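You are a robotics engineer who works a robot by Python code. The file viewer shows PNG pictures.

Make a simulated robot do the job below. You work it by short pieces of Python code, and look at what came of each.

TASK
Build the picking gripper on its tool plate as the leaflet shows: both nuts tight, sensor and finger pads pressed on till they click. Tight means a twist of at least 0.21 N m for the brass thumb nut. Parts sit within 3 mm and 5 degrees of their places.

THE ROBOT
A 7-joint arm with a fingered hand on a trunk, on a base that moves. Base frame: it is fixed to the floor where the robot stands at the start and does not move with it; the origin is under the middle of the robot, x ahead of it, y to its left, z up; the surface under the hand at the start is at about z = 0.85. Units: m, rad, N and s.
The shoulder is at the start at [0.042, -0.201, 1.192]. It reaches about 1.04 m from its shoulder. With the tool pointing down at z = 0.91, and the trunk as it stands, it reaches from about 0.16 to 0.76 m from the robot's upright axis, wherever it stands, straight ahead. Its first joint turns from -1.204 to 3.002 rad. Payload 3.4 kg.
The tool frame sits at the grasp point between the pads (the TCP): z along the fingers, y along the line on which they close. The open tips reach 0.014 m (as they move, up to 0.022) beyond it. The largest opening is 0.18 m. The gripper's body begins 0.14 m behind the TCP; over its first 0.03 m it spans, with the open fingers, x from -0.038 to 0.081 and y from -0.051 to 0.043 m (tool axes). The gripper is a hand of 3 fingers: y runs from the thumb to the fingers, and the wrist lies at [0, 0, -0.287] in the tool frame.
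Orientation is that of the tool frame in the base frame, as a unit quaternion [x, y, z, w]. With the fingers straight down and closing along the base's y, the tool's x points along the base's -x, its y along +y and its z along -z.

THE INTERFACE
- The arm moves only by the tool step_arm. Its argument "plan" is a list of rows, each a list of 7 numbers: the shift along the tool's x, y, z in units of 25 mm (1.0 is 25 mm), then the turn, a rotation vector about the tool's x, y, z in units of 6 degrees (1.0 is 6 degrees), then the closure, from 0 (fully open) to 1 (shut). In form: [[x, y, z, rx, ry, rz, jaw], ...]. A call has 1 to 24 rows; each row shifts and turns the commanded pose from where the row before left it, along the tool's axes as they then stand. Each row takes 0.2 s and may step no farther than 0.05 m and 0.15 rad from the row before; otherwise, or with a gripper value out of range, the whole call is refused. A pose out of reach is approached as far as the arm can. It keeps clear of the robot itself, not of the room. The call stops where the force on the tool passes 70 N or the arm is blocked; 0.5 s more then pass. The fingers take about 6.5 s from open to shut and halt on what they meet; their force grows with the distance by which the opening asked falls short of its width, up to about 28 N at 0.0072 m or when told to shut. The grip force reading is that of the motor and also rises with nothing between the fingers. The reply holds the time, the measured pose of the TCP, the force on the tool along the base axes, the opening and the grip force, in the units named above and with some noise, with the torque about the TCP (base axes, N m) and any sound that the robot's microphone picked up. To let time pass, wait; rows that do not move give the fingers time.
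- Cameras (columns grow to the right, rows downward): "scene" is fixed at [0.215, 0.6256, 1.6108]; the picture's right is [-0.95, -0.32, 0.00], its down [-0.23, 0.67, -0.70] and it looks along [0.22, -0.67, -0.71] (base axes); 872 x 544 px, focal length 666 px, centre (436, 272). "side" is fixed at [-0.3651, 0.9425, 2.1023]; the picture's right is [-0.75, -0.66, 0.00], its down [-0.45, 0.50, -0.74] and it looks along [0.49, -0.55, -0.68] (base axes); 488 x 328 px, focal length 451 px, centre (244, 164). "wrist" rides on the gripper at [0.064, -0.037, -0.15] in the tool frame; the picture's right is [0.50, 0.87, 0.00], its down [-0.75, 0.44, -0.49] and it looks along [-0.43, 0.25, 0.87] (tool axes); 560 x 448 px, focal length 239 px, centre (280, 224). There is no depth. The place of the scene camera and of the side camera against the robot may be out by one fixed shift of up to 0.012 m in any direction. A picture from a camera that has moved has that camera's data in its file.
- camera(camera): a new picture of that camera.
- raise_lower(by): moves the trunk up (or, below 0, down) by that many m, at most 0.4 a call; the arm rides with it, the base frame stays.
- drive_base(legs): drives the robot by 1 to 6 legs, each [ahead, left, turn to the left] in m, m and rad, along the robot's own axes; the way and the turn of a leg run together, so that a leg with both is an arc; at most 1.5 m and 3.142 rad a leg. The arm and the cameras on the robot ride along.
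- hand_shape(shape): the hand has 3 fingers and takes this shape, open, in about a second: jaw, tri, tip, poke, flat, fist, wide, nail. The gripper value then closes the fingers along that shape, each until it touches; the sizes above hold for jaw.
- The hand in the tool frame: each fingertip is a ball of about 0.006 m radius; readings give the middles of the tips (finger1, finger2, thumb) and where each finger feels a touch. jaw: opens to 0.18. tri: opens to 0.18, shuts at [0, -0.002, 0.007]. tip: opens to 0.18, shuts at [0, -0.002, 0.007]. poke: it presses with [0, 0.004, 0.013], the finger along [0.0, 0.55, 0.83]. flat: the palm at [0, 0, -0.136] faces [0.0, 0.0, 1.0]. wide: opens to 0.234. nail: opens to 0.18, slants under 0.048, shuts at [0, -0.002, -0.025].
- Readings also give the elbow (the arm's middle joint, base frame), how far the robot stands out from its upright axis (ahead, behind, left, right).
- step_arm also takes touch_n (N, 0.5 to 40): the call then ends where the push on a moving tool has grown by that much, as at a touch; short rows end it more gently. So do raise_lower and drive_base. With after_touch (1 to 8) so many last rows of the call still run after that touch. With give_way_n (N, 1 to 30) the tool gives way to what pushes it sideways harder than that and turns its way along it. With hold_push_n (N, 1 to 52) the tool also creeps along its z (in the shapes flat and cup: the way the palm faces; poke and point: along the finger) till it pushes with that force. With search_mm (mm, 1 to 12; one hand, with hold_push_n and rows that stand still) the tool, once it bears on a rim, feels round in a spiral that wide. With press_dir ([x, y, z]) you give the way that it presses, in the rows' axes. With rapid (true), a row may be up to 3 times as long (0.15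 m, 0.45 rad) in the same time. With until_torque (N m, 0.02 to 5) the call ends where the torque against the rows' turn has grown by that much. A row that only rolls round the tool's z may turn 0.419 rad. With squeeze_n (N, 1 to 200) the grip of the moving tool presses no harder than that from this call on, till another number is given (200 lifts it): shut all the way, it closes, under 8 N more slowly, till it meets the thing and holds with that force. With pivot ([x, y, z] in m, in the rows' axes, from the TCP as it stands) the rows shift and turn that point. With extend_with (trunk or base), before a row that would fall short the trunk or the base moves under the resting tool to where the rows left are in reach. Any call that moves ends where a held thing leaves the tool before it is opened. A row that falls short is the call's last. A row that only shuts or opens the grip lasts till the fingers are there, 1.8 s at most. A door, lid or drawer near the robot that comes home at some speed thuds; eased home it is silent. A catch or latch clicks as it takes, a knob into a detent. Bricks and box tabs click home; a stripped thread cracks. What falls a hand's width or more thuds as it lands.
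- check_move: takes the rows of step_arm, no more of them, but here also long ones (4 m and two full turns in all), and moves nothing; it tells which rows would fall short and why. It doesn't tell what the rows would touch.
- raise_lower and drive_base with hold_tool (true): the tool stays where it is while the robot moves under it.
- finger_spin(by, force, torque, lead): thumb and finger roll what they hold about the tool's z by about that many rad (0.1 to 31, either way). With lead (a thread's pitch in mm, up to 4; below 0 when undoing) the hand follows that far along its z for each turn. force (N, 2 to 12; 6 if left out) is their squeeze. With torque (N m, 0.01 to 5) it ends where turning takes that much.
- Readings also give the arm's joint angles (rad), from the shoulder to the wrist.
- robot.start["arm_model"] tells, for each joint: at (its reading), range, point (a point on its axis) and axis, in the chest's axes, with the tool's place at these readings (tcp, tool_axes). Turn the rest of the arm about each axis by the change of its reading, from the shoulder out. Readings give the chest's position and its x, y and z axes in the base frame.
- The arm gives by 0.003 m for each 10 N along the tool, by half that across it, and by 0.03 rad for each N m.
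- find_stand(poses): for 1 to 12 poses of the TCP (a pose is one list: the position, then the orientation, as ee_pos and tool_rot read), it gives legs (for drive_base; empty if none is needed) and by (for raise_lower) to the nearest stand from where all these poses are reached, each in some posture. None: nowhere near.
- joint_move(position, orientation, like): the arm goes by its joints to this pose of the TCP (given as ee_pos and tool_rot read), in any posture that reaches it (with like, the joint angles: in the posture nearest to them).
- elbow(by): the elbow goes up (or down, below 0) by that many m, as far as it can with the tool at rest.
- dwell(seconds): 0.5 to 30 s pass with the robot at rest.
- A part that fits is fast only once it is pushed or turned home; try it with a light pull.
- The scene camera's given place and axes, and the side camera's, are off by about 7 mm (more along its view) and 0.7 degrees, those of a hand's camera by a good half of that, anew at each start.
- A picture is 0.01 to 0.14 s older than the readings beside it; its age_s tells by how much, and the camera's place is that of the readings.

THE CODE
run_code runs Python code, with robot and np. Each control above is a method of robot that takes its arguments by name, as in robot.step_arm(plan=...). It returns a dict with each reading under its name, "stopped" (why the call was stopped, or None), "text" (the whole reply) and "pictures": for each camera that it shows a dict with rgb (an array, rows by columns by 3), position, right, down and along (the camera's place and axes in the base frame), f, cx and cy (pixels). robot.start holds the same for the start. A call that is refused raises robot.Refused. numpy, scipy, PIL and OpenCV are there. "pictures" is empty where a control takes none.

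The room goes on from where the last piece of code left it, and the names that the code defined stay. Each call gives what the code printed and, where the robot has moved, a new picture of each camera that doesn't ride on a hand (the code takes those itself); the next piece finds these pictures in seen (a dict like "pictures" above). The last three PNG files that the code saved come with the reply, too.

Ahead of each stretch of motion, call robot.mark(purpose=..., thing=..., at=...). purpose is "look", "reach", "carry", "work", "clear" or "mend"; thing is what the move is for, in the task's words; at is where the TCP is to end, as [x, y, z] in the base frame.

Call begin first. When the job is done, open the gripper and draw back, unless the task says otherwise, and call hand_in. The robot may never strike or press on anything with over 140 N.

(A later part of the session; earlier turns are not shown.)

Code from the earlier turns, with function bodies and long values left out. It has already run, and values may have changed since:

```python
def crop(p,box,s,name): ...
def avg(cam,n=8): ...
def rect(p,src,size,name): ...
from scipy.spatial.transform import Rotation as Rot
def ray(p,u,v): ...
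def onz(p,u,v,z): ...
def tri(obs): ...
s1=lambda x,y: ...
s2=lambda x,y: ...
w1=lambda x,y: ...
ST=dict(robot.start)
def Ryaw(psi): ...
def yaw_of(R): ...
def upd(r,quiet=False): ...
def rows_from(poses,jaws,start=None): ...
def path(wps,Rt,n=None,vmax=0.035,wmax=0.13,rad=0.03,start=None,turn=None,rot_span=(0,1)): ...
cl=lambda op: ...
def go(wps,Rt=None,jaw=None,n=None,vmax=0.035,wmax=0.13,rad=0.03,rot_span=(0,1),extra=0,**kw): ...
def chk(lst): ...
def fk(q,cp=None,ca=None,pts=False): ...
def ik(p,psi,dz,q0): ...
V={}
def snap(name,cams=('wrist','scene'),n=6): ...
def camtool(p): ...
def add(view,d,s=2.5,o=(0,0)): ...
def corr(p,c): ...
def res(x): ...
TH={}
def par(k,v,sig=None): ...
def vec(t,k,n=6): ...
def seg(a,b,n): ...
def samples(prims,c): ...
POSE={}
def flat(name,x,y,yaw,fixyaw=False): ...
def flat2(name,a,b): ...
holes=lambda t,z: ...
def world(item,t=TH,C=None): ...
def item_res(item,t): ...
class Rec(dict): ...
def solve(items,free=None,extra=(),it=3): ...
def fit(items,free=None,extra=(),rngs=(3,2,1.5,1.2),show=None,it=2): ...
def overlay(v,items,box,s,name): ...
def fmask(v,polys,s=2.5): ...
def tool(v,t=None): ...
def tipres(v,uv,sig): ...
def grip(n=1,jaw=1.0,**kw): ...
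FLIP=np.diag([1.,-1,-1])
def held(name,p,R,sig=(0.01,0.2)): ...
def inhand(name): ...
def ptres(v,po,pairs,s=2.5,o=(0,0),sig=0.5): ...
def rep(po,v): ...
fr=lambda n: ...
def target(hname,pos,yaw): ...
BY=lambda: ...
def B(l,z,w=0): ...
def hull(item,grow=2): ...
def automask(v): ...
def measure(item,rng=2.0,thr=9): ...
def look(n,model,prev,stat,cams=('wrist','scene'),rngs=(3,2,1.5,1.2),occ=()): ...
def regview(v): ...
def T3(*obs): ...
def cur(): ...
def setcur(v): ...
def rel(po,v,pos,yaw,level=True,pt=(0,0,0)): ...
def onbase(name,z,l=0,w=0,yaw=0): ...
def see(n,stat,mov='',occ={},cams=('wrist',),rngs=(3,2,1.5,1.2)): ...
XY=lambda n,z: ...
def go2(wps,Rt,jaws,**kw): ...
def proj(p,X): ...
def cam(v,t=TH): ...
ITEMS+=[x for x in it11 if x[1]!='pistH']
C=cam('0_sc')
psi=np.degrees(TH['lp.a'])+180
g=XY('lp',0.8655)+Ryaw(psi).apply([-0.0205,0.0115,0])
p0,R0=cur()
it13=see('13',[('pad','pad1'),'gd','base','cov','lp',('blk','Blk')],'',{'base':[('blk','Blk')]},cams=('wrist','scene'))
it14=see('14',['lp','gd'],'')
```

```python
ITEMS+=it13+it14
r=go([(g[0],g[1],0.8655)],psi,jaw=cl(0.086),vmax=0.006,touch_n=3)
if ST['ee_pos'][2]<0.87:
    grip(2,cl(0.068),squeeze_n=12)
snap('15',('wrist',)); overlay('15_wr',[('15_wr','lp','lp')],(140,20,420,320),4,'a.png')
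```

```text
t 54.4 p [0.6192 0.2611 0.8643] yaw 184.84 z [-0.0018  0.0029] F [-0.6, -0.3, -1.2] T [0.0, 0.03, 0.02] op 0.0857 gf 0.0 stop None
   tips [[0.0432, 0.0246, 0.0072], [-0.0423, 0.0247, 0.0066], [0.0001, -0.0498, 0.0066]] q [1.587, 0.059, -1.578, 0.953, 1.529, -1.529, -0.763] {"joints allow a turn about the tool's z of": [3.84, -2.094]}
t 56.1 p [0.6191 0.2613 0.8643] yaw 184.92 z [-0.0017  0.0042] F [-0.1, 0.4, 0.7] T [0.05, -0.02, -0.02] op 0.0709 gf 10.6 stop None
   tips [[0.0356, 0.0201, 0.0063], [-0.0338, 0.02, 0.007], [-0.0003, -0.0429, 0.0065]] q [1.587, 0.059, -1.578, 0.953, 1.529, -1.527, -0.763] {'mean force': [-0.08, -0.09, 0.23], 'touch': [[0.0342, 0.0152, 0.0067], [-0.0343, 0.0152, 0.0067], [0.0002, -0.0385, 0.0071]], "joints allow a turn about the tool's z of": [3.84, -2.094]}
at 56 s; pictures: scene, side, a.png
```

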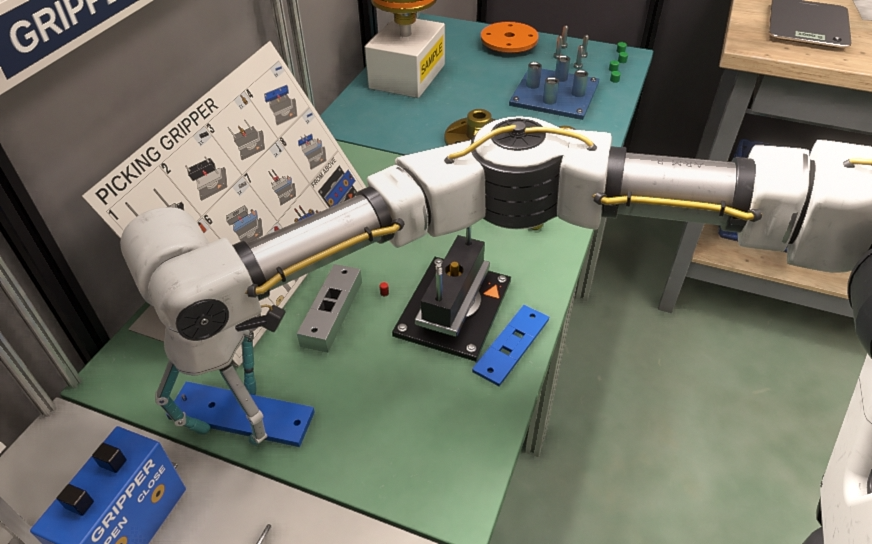

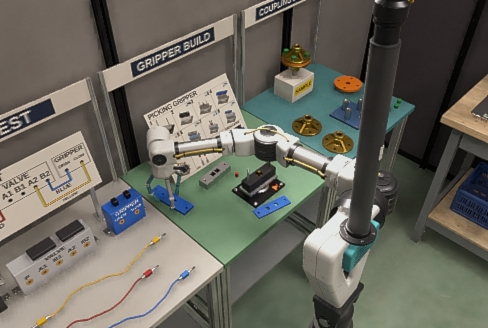

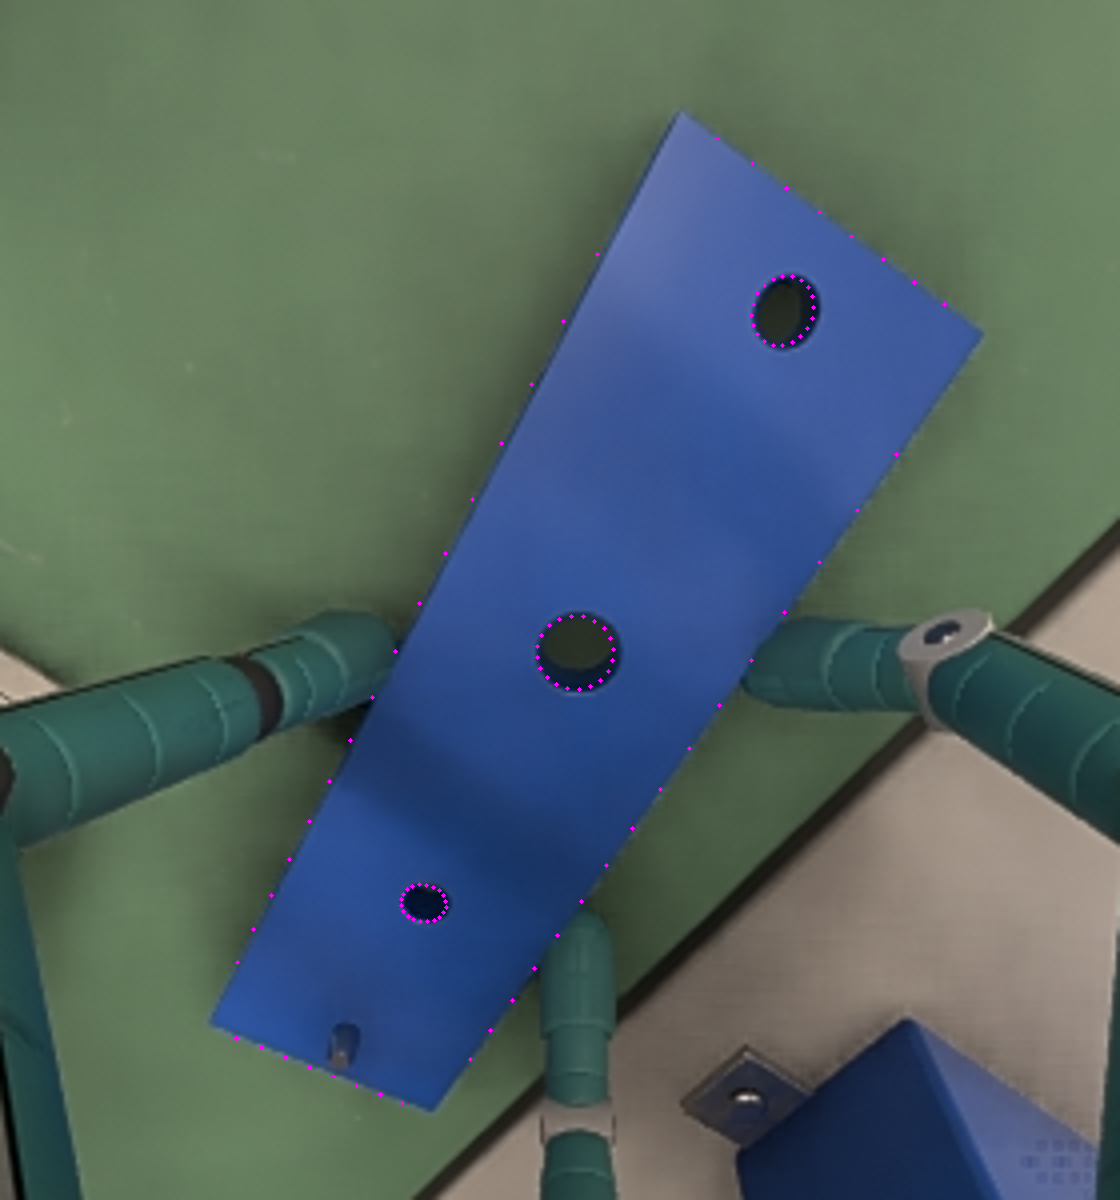

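```python
def take(name,po,v):
    p,R=POSE[po](TH,v); regview(v); tp,tR=tool(v,TH); held(name,tR.T@(p-tp),tR.T@R)
def held(name,p,R,sig=(0.01,0.2)):
    R0=np.array(R); H0[name]=R0
    for i in range(3): par(f'{name}.{i}',p[i],sig[0]); par(f'{name}.{i+3}',0,sig[1])
    def f(t,v):
        tp,tR=tool(v.split('_')[0]+'_wr',t); h=vec(t,name+'.'); return tp+tR@h[:3],tR@R0@Rot.from_rotvec(h[3:]).as_matrix()
    POSE[name]=f
H0={}
def inhand(name):
    h=vec(TH,name+'.'); return h[:3],H0.get(name,FLIP)@Rot.from_rotvec(h[3:]).as_matrix()
take('h15','lp','15_wr'); fit([('15_wr','lp','h15')],fr('h15'))
q,Q=target('h15',B(0,1.006),BY()); print(q,yaw_of(Q))
p0,_=cur()
robot.mark(purpose='carry',thing='long blue plate',at=[float(q[0]),float(q[1]),0.945])
go([(p0[0],p0[1],0.92),(0.56,0.21,1.04),(q[0],q[1],1.04),q],yaw_of(Q),rad=0.05,vmax=0.028,rot_span=(0.25,0.93),wmax=0.14)
it16=look('16','lp','h15',['gd','cov','base',('blk','Blk'),('pad','pad1')],occ=[('blk','Blk')])
overlay('16_wr',it16,(0,0,560,448),2.5,'a.png');overlay('16_sc',it16,(390,150,520,300),7,'b.png')
```

```text
med px 0.228 n 91 h15.0=0.0207(0.0) h15.1=-0.0121(0.1) h15.2=0.0136(0.2) h15.3=-0.0195(8.3) h15.4=0.0047(2.7) h15.5=-0.0017(1.0)
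[ 0.42   -0.0404  1.0199] 86.80606179073484
t 61.7 p [ 0.4202 -0.0394  1.021 ] yaw 86.89 z [-0.0013 -0.0053] F [0.4, 0.9, -2.8] T [-0.01, -0.08, 0.01] op 0.0699 gf 7.2 stop None
   tips [[0.0329, 0.0185, 0.0073], [-0.0333, 0.0181, 0.007], [-0.0001, -0.044, 0.0069]] q [1.84, 1.033, -1.501, 2.025, 1.765, -1.749, 1.066] {'touch': [[0.0329, 0.0141, 0.0064], [-0.0332, 0.0124, 0.0064], [-0.0001, -0.0404, 0.0066]], "joints allow a turn about the tool's z of": [1.92, -4.014]}
med px 0.179 n 349 16_wr.0=-0.0009(0.2) 16_wr.1=0.0000(0.3) 16_wr.2=0.0002(0.2) 16_wr.3=-0.0004(1.0) 16_wr.4=-0.0026(0.5) 16_wr.5=-0.0004(0.4) h16.0=0.0198(0.1) h16.1=-0.0137(0.1) h16.2=0.0154(0.1) h16.3=-0.0010(6.6) h16.4=-0.0342(1.6) h16.5=-0.0119(0.9)
h16 at [ 0.4077 -0.0194  1.0057] yaw 266.39 up [0.0279 0.0344]
at 62 s; pictures: scene, side, a.png, b.png
```

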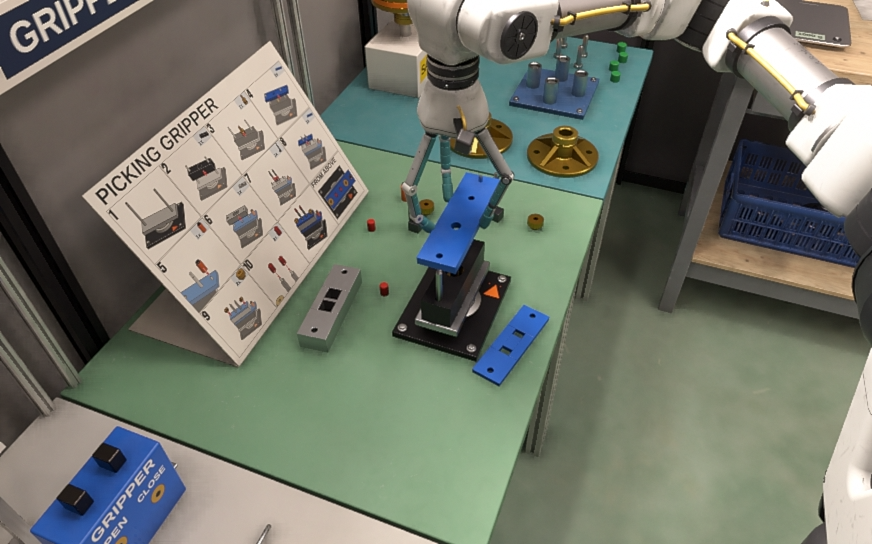

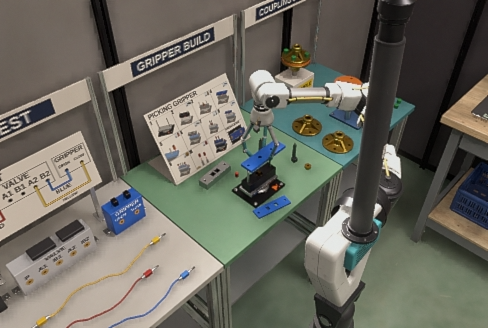

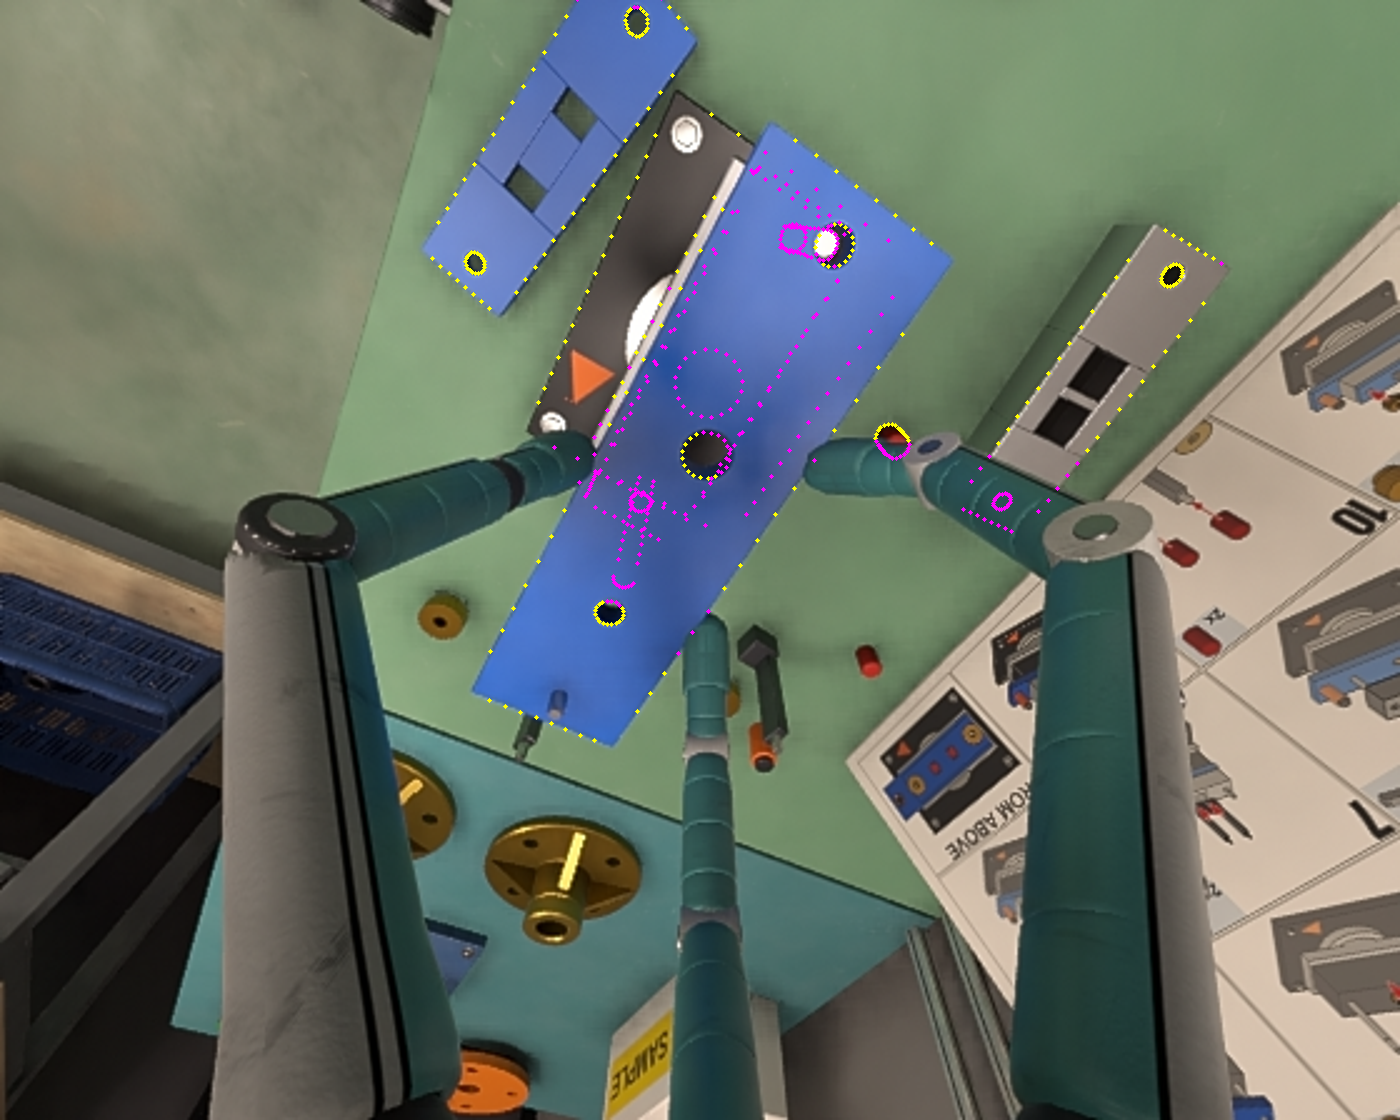

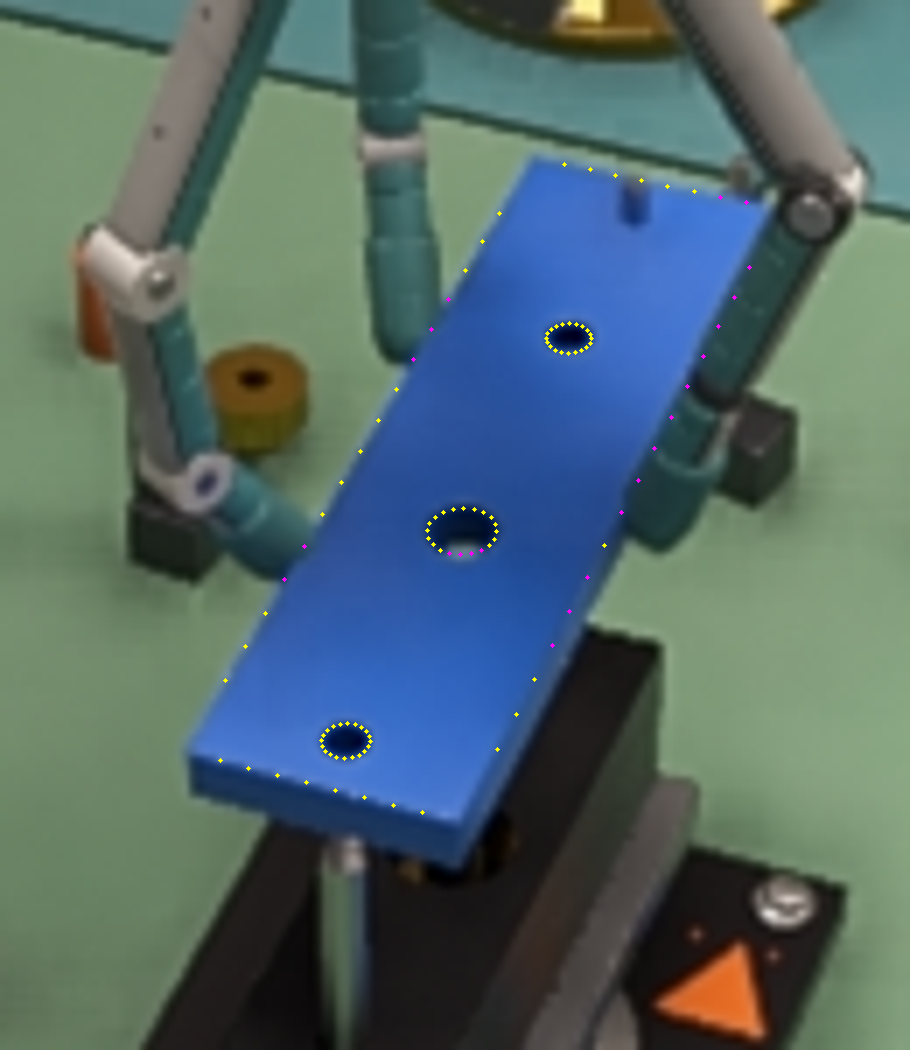

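```python
ITEMS+=it16
q,Q=rel('h16','16_wr',B(0,0.9995),BY())
go([q],Q,vmax=0.004,n=3)
it17=look('17','lp','h16',['gd','cov','base',('blk','Blk'),('pad','pad1')],occ=[('blk','Blk')]); print(B(0,1),BY())
overlay('17_wr',it17,(280,50,390,140),10,'a.png')
```

```text
t 62.8 p [ 0.4214 -0.0403  1.0149] yaw 87.36 z [0.0262 0.0318] F [0.4, 0.7, -2.5] T [0.01, -0.05, 0.01] op 0.0699 gf 6.7 stop None
   tips [[0.0329, 0.0185, 0.0073], [-0.0333, 0.0181, 0.007], [-0.0001, -0.044, 0.0069]] q [1.82, 1.068, -1.492, 2.047, 1.751, -1.702, 1.042] {'touch': [[0.0338, 0.0135, 0.007], [-0.0333, 0.0127, 0.0068], [0.0002, -0.0395, 0.0062]], "joints allow a turn about the tool's z of": [1.92, -4.014]}
med px 0.192 n 344 17_wr.0=0.0008(0.2) 17_wr.1=0.0002(0.3) 17_wr.2=-0.0006(0.2) 17_wr.3=0.0005(1.0) 17_wr.4=-0.0028(0.5) 17_wr.5=-0.0000(0.4) h17.0=0.0198(0.1) h17.1=-0.0136(0.1) h17.2=0.0158(0.1) h17.3=0.0035(6.7) h17.4=-0.0029(1.6) h17.5=0.0001(0.9)
h17 at [ 0.4092 -0.0196  0.9998] yaw 266.91 up [-0.0026  0.0001]
[ 0.4094 -0.0191  1.    ] 267.0156170187601
at 63 s; pictures: scene, side, a.png
```

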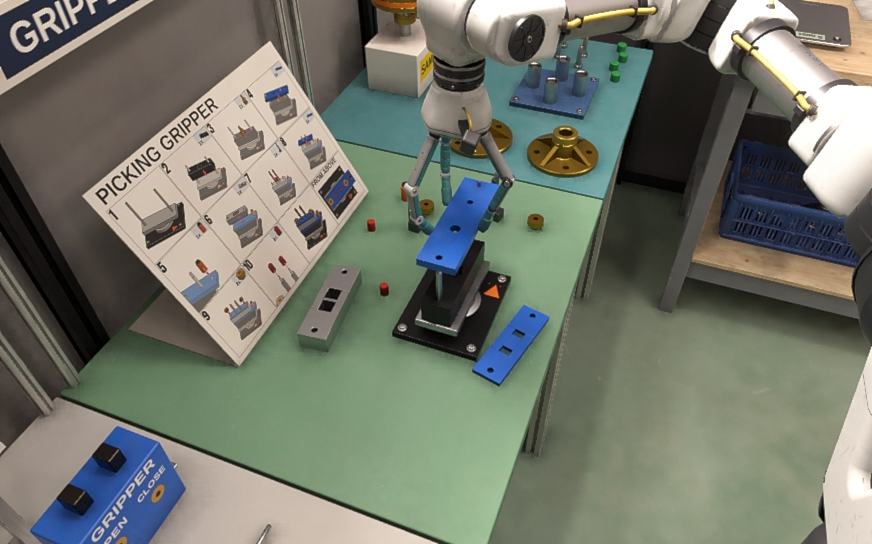

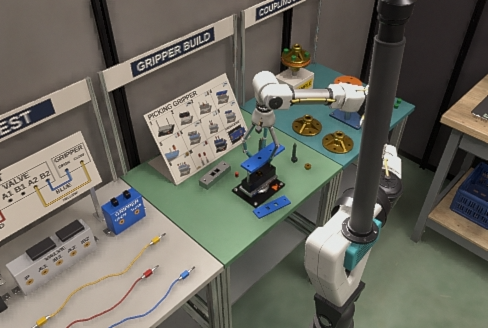

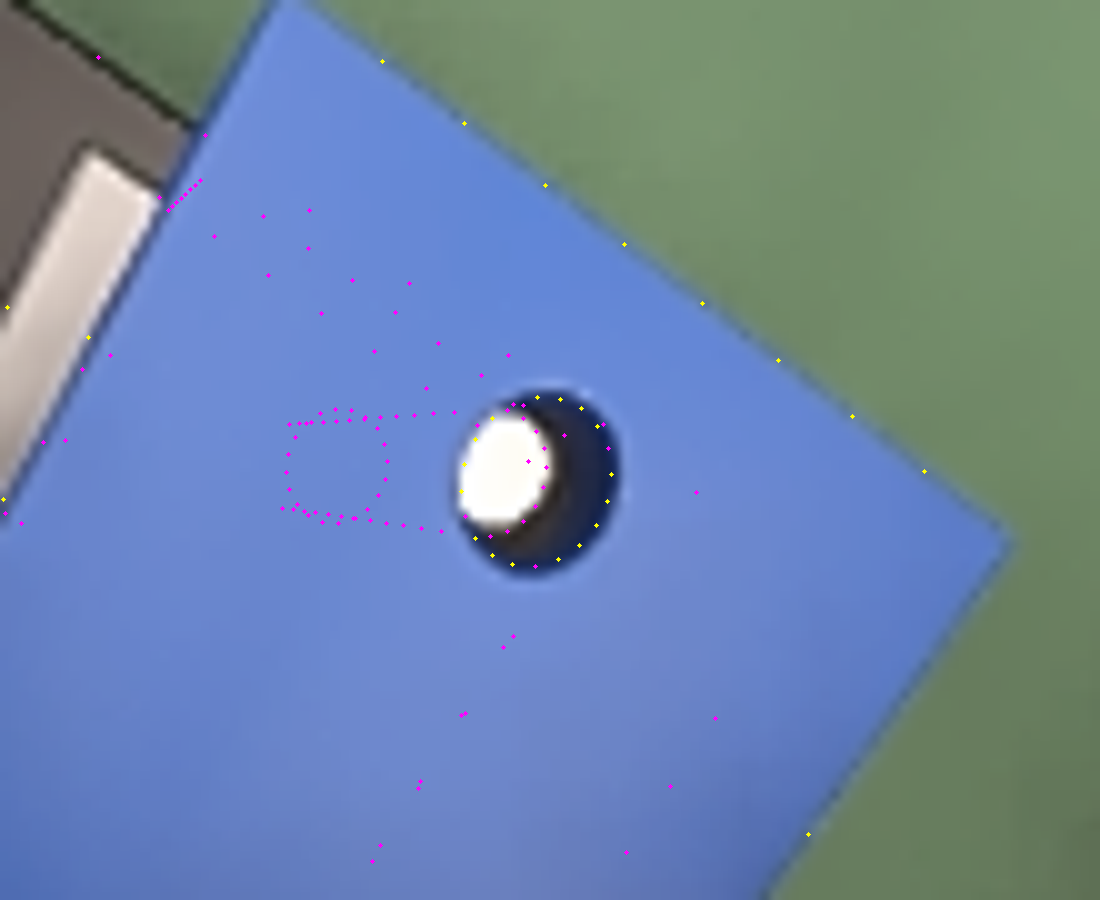

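```python
ITEMS+=it17
q,Q=rel('h17','17_wr',B(0,0.997),BY(),level=False)
r=go([q,q-[0,0,0.069]],Q,vmax=0.005,rad=0.001,touch_n=3)
it18=look('18','lp','h17',['gd','cov','base',('pad','pad1')],occ=[('blk','Blk')])
overlay('18_wr',it18,(0,0,560,448),2.5,'a.png');overlay('18_sc',it18,(380,190,530,370),6,'b.png')
```

```text
t 66.9 p [ 0.421  -0.0404  0.948 ] yaw 87.53 z [0.0277 0.0318] F [0.9, 0.3, -2.0] T [-0.02, 0.01, -0.01] op 0.0699 gf 7.3 stop stopped in row 18: the force on the tool changed by as much as was asked; the commanded pose now lies on the row's line, as far along as the tool got
   tips [[0.0329, 0.0185, 0.0073], [-0.0333, 0.0181, 0.007], [-0.0001, -0.044, 0.0069]] q [1.702, 1.089, -1.532, 2.086, 1.632, -1.599, 1.042] {'touch': [[0.0326, 0.0141, 0.0071], [-0.0325, 0.0123, 0.0066], [0.0, -0.0404, 0.0071]], "joints allow a turn about the tool's z of": [1.92, -4.014], 'stopped in row 18': "the force on the tool changed by as much as was asked; the commanded pose now lies on the row's line, as far along as the tool got"}
med px 0.187 n 292 18_wr.0=0.0005(0.2) 18_wr.1=0.0012(0.2) 18_wr.2=-0.0009(0.1) 18_wr.3=0.0001(0.7) 18_wr.4=-0.0026(0.5) 18_wr.5=0.0002(0.4) h18.0=0.0199(0.1) h18.1=-0.0137(0.1) h18.2=0.0157(0.1) h18.3=0.0015(7.2) h18.4=0.0037(1.6) h18.5=-0.0003(0.9)
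h18 at [ 0.409  -0.0196  0.9337] yaw 266.97 up [-0.0064 -0.0018]
at 67 s; pictures: scene, side, a.png, b.png
```

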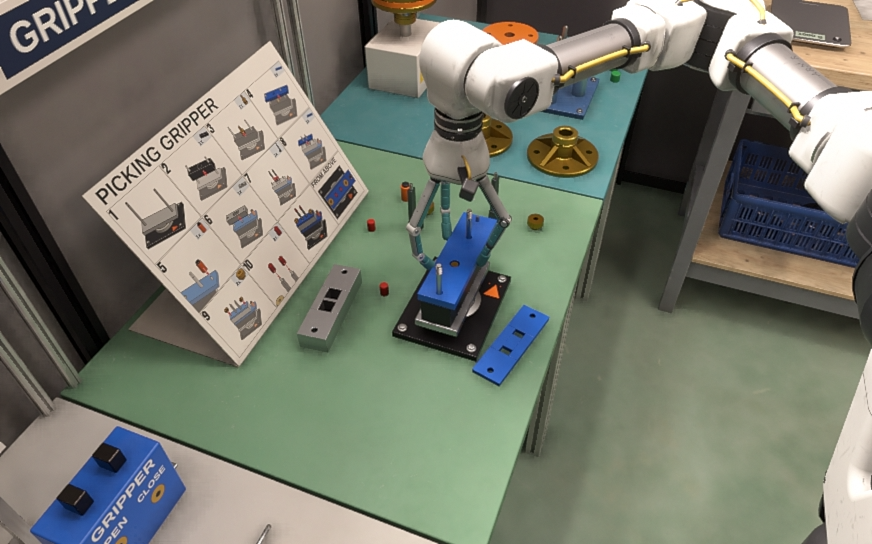

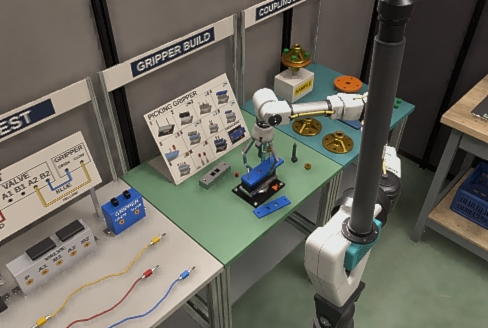

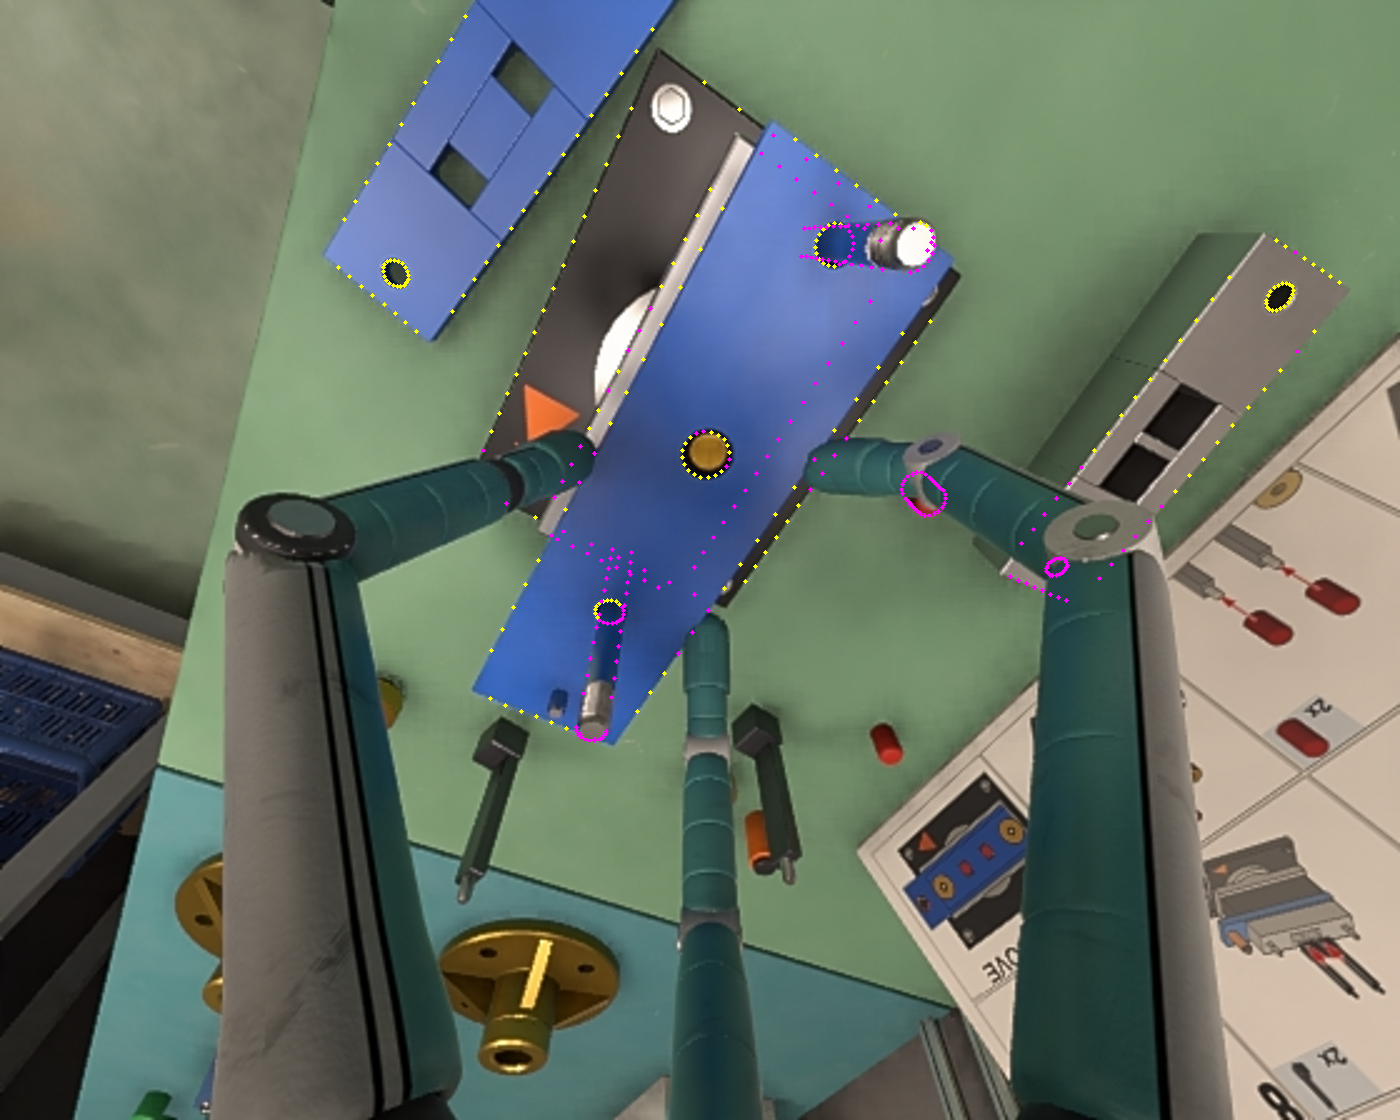

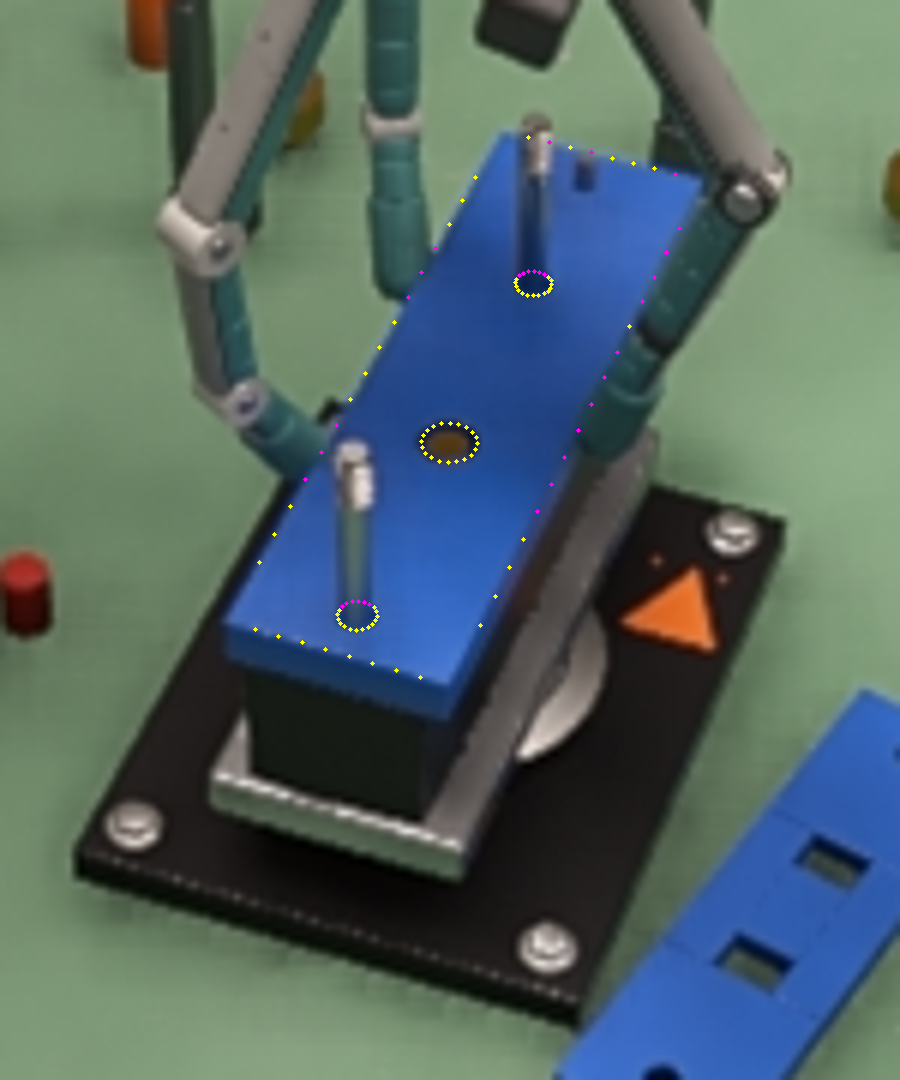

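```python
ITEMS+=it18
onbase('Lp',0.082)
setcur('18_wr'); p0,R0=cur()
robot.mark(purpose='clear',thing='long blue plate',at=[float(p0[0]),float(p0[1]),1.03])
grip(1,cl(0.088))
robot.mark(purpose='reach',thing='sensor',at=XY('sens',0.877).tolist())
if ST['opening']>0.083:
    go2([(p0[0],p0[1],1.035),XY('sens',1.035),XY('sens',0.912)],80,lambda i,p:cl(0.088) if i<3 else cl(0.036),rad=0.045,rot_span=(0.2,0.85),vmax=0.032)
    it19=see('19',['sens',('nut','nut1'),('pad','pad2')],'',cams=('wrist','scene'))
    overlay('19_wr',it19,(0,0,560,448),2.5,'a.png')
```

```text
t 68.8 p [ 0.4212 -0.041   0.9481] yaw 87.54 z [0.0282 0.0361] F [-0.1, 0.1, -0.6] T [-0.01, 0.0, -0.03] op 0.0883 gf 0.0 stop None
   tips [[0.0428, 0.0254, 0.007], [-0.0441, 0.025, 0.0077], [0.0, -0.0513, 0.0072]] q [1.702, 1.091, -1.531, 2.086, 1.632, -1.599, 1.038] {'mean force': [0.04, -0.11, -0.32], "joints allow a turn about the tool's z of": [1.92, -4.014]}
t 72.6 p [ 0.5712 -0.2415  0.9131] yaw 80.45 z [ 0.0033 -0.0019] F [0.4, -0.8, 0.2] T [0.02, -0.02, 0.0] op 0.0343 gf 0.0 stop None
   tips [[0.0215, 0.0132, 0.0064], [-0.0209, 0.0117, 0.0076], [-0.0005, -0.0237, 0.0087]] q [1.646, 0.887, -1.553, 1.173, 1.557, -1.588, 0.45] {"joints allow a turn about the tool's z of": [2.443, -3.316]}
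med px 0.297 n 155 19_wr.0=-0.0003(0.3) 19_wr.1=0.0008(0.3) 19_wr.2=-0.0002(0.2) 19_wr.3=0.0000(1.3) 19_wr.4=0.0000(1.2) 19_wr.5=0.0007(0.8)
tool [ 0.5704 -0.2423  0.9135] 80.4323758903198
at 73 s; pictures: scene, side, a.png
```

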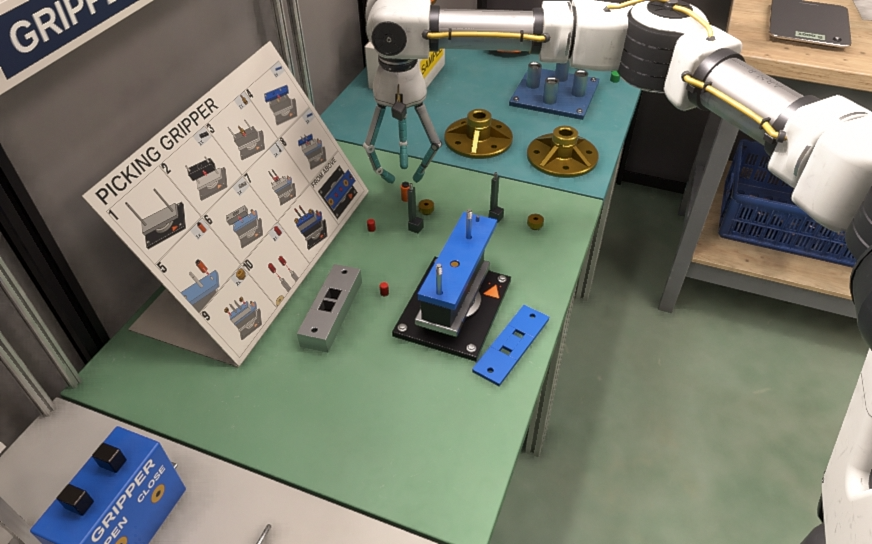

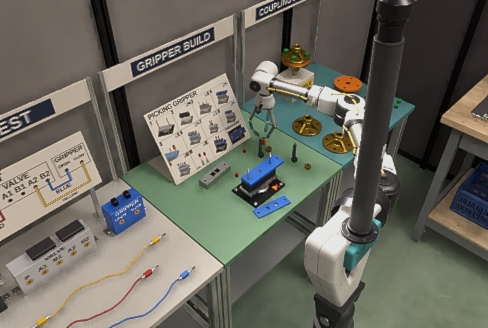

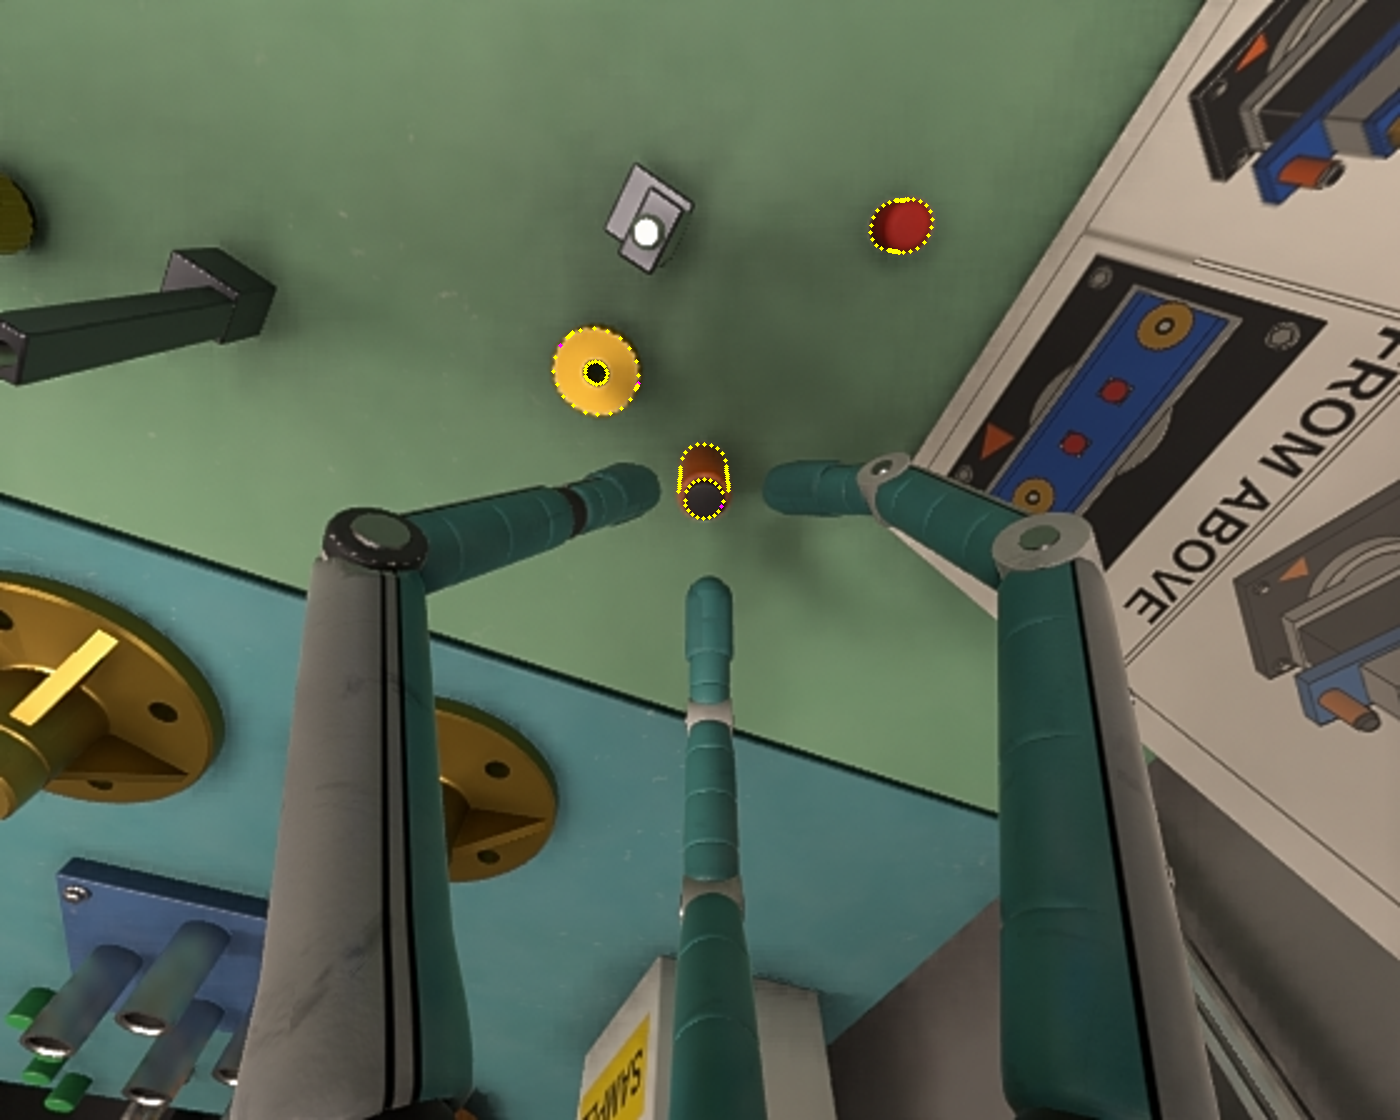

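```python
C=cam('19_wr')
ft=[onz(C,x/2.5,y/2.5,0.869) for x,y in[(637,163),(694,205),(605,228)]]; print(ft)
ut=[onz(C,x/2.5,y/2.5,0.936) for x,y in[(651,187),(685,210),(652,274),(619,252)]]; print(ut)
j1=T3(('19_wr',(646/2.5,232/2.5)),('0_sc',s1(524,135)),('11_wr',(106/2.5,289/2.5)))
j2=T3(('18_wr',(464/2.5,897/2.5)),('0_sc',(495.9,173)))
f2=[onz(C,x/2.5,y/2.5,0.869) for x,y in[(172,251),(238,296),(221,341)]]; print(f2)
C=cam('0_sc'); print([onz(C,350+x/7,165+y/7,0.869) for x,y in[(1077,305),(1035,340),(974,314)]])
crop(V['11_wr'],(20,70,160,140),9,'a.png');crop(V['18_wr'],(170,260,340,370),8,'b.png');crop(V['19_sc'],(440,160,540,260),10,'c.png')
```

```text
[array([ 0.5178, -0.1605,  0.869 ]), array([ 0.5361, -0.1644,  0.869 ]), array([ 0.5138, -0.1789,  0.869 ])]
[array([ 0.5286, -0.1657,  0.936 ]), array([ 0.5358, -0.1669,  0.936 ]), array([ 0.5333, -0.1796,  0.936 ]), array([ 0.5261, -0.1781,  0.936 ])]
[ 0.5305 -0.1729  0.9451] [array([-0.4,  0.4]), array([0.1, 0.2]), array([-0.5,  0.4])]
[ 0.4089 -0.2488  0.9403] [array([0.2, 0.2]), array([0.1, 0.1])]
[array([ 0.3954, -0.2294,  0.869 ]), array([ 0.4136, -0.2357,  0.869 ]), array([ 0.4084, -0.2516,  0.869 ])]
[array([ 0.3909, -0.2488,  0.869 ]), array([ 0.3974, -0.2328,  0.869 ]), array([ 0.4141, -0.2378,  0.869 ])]
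at 73 s; pictures: a.png, b.png, c.png
```

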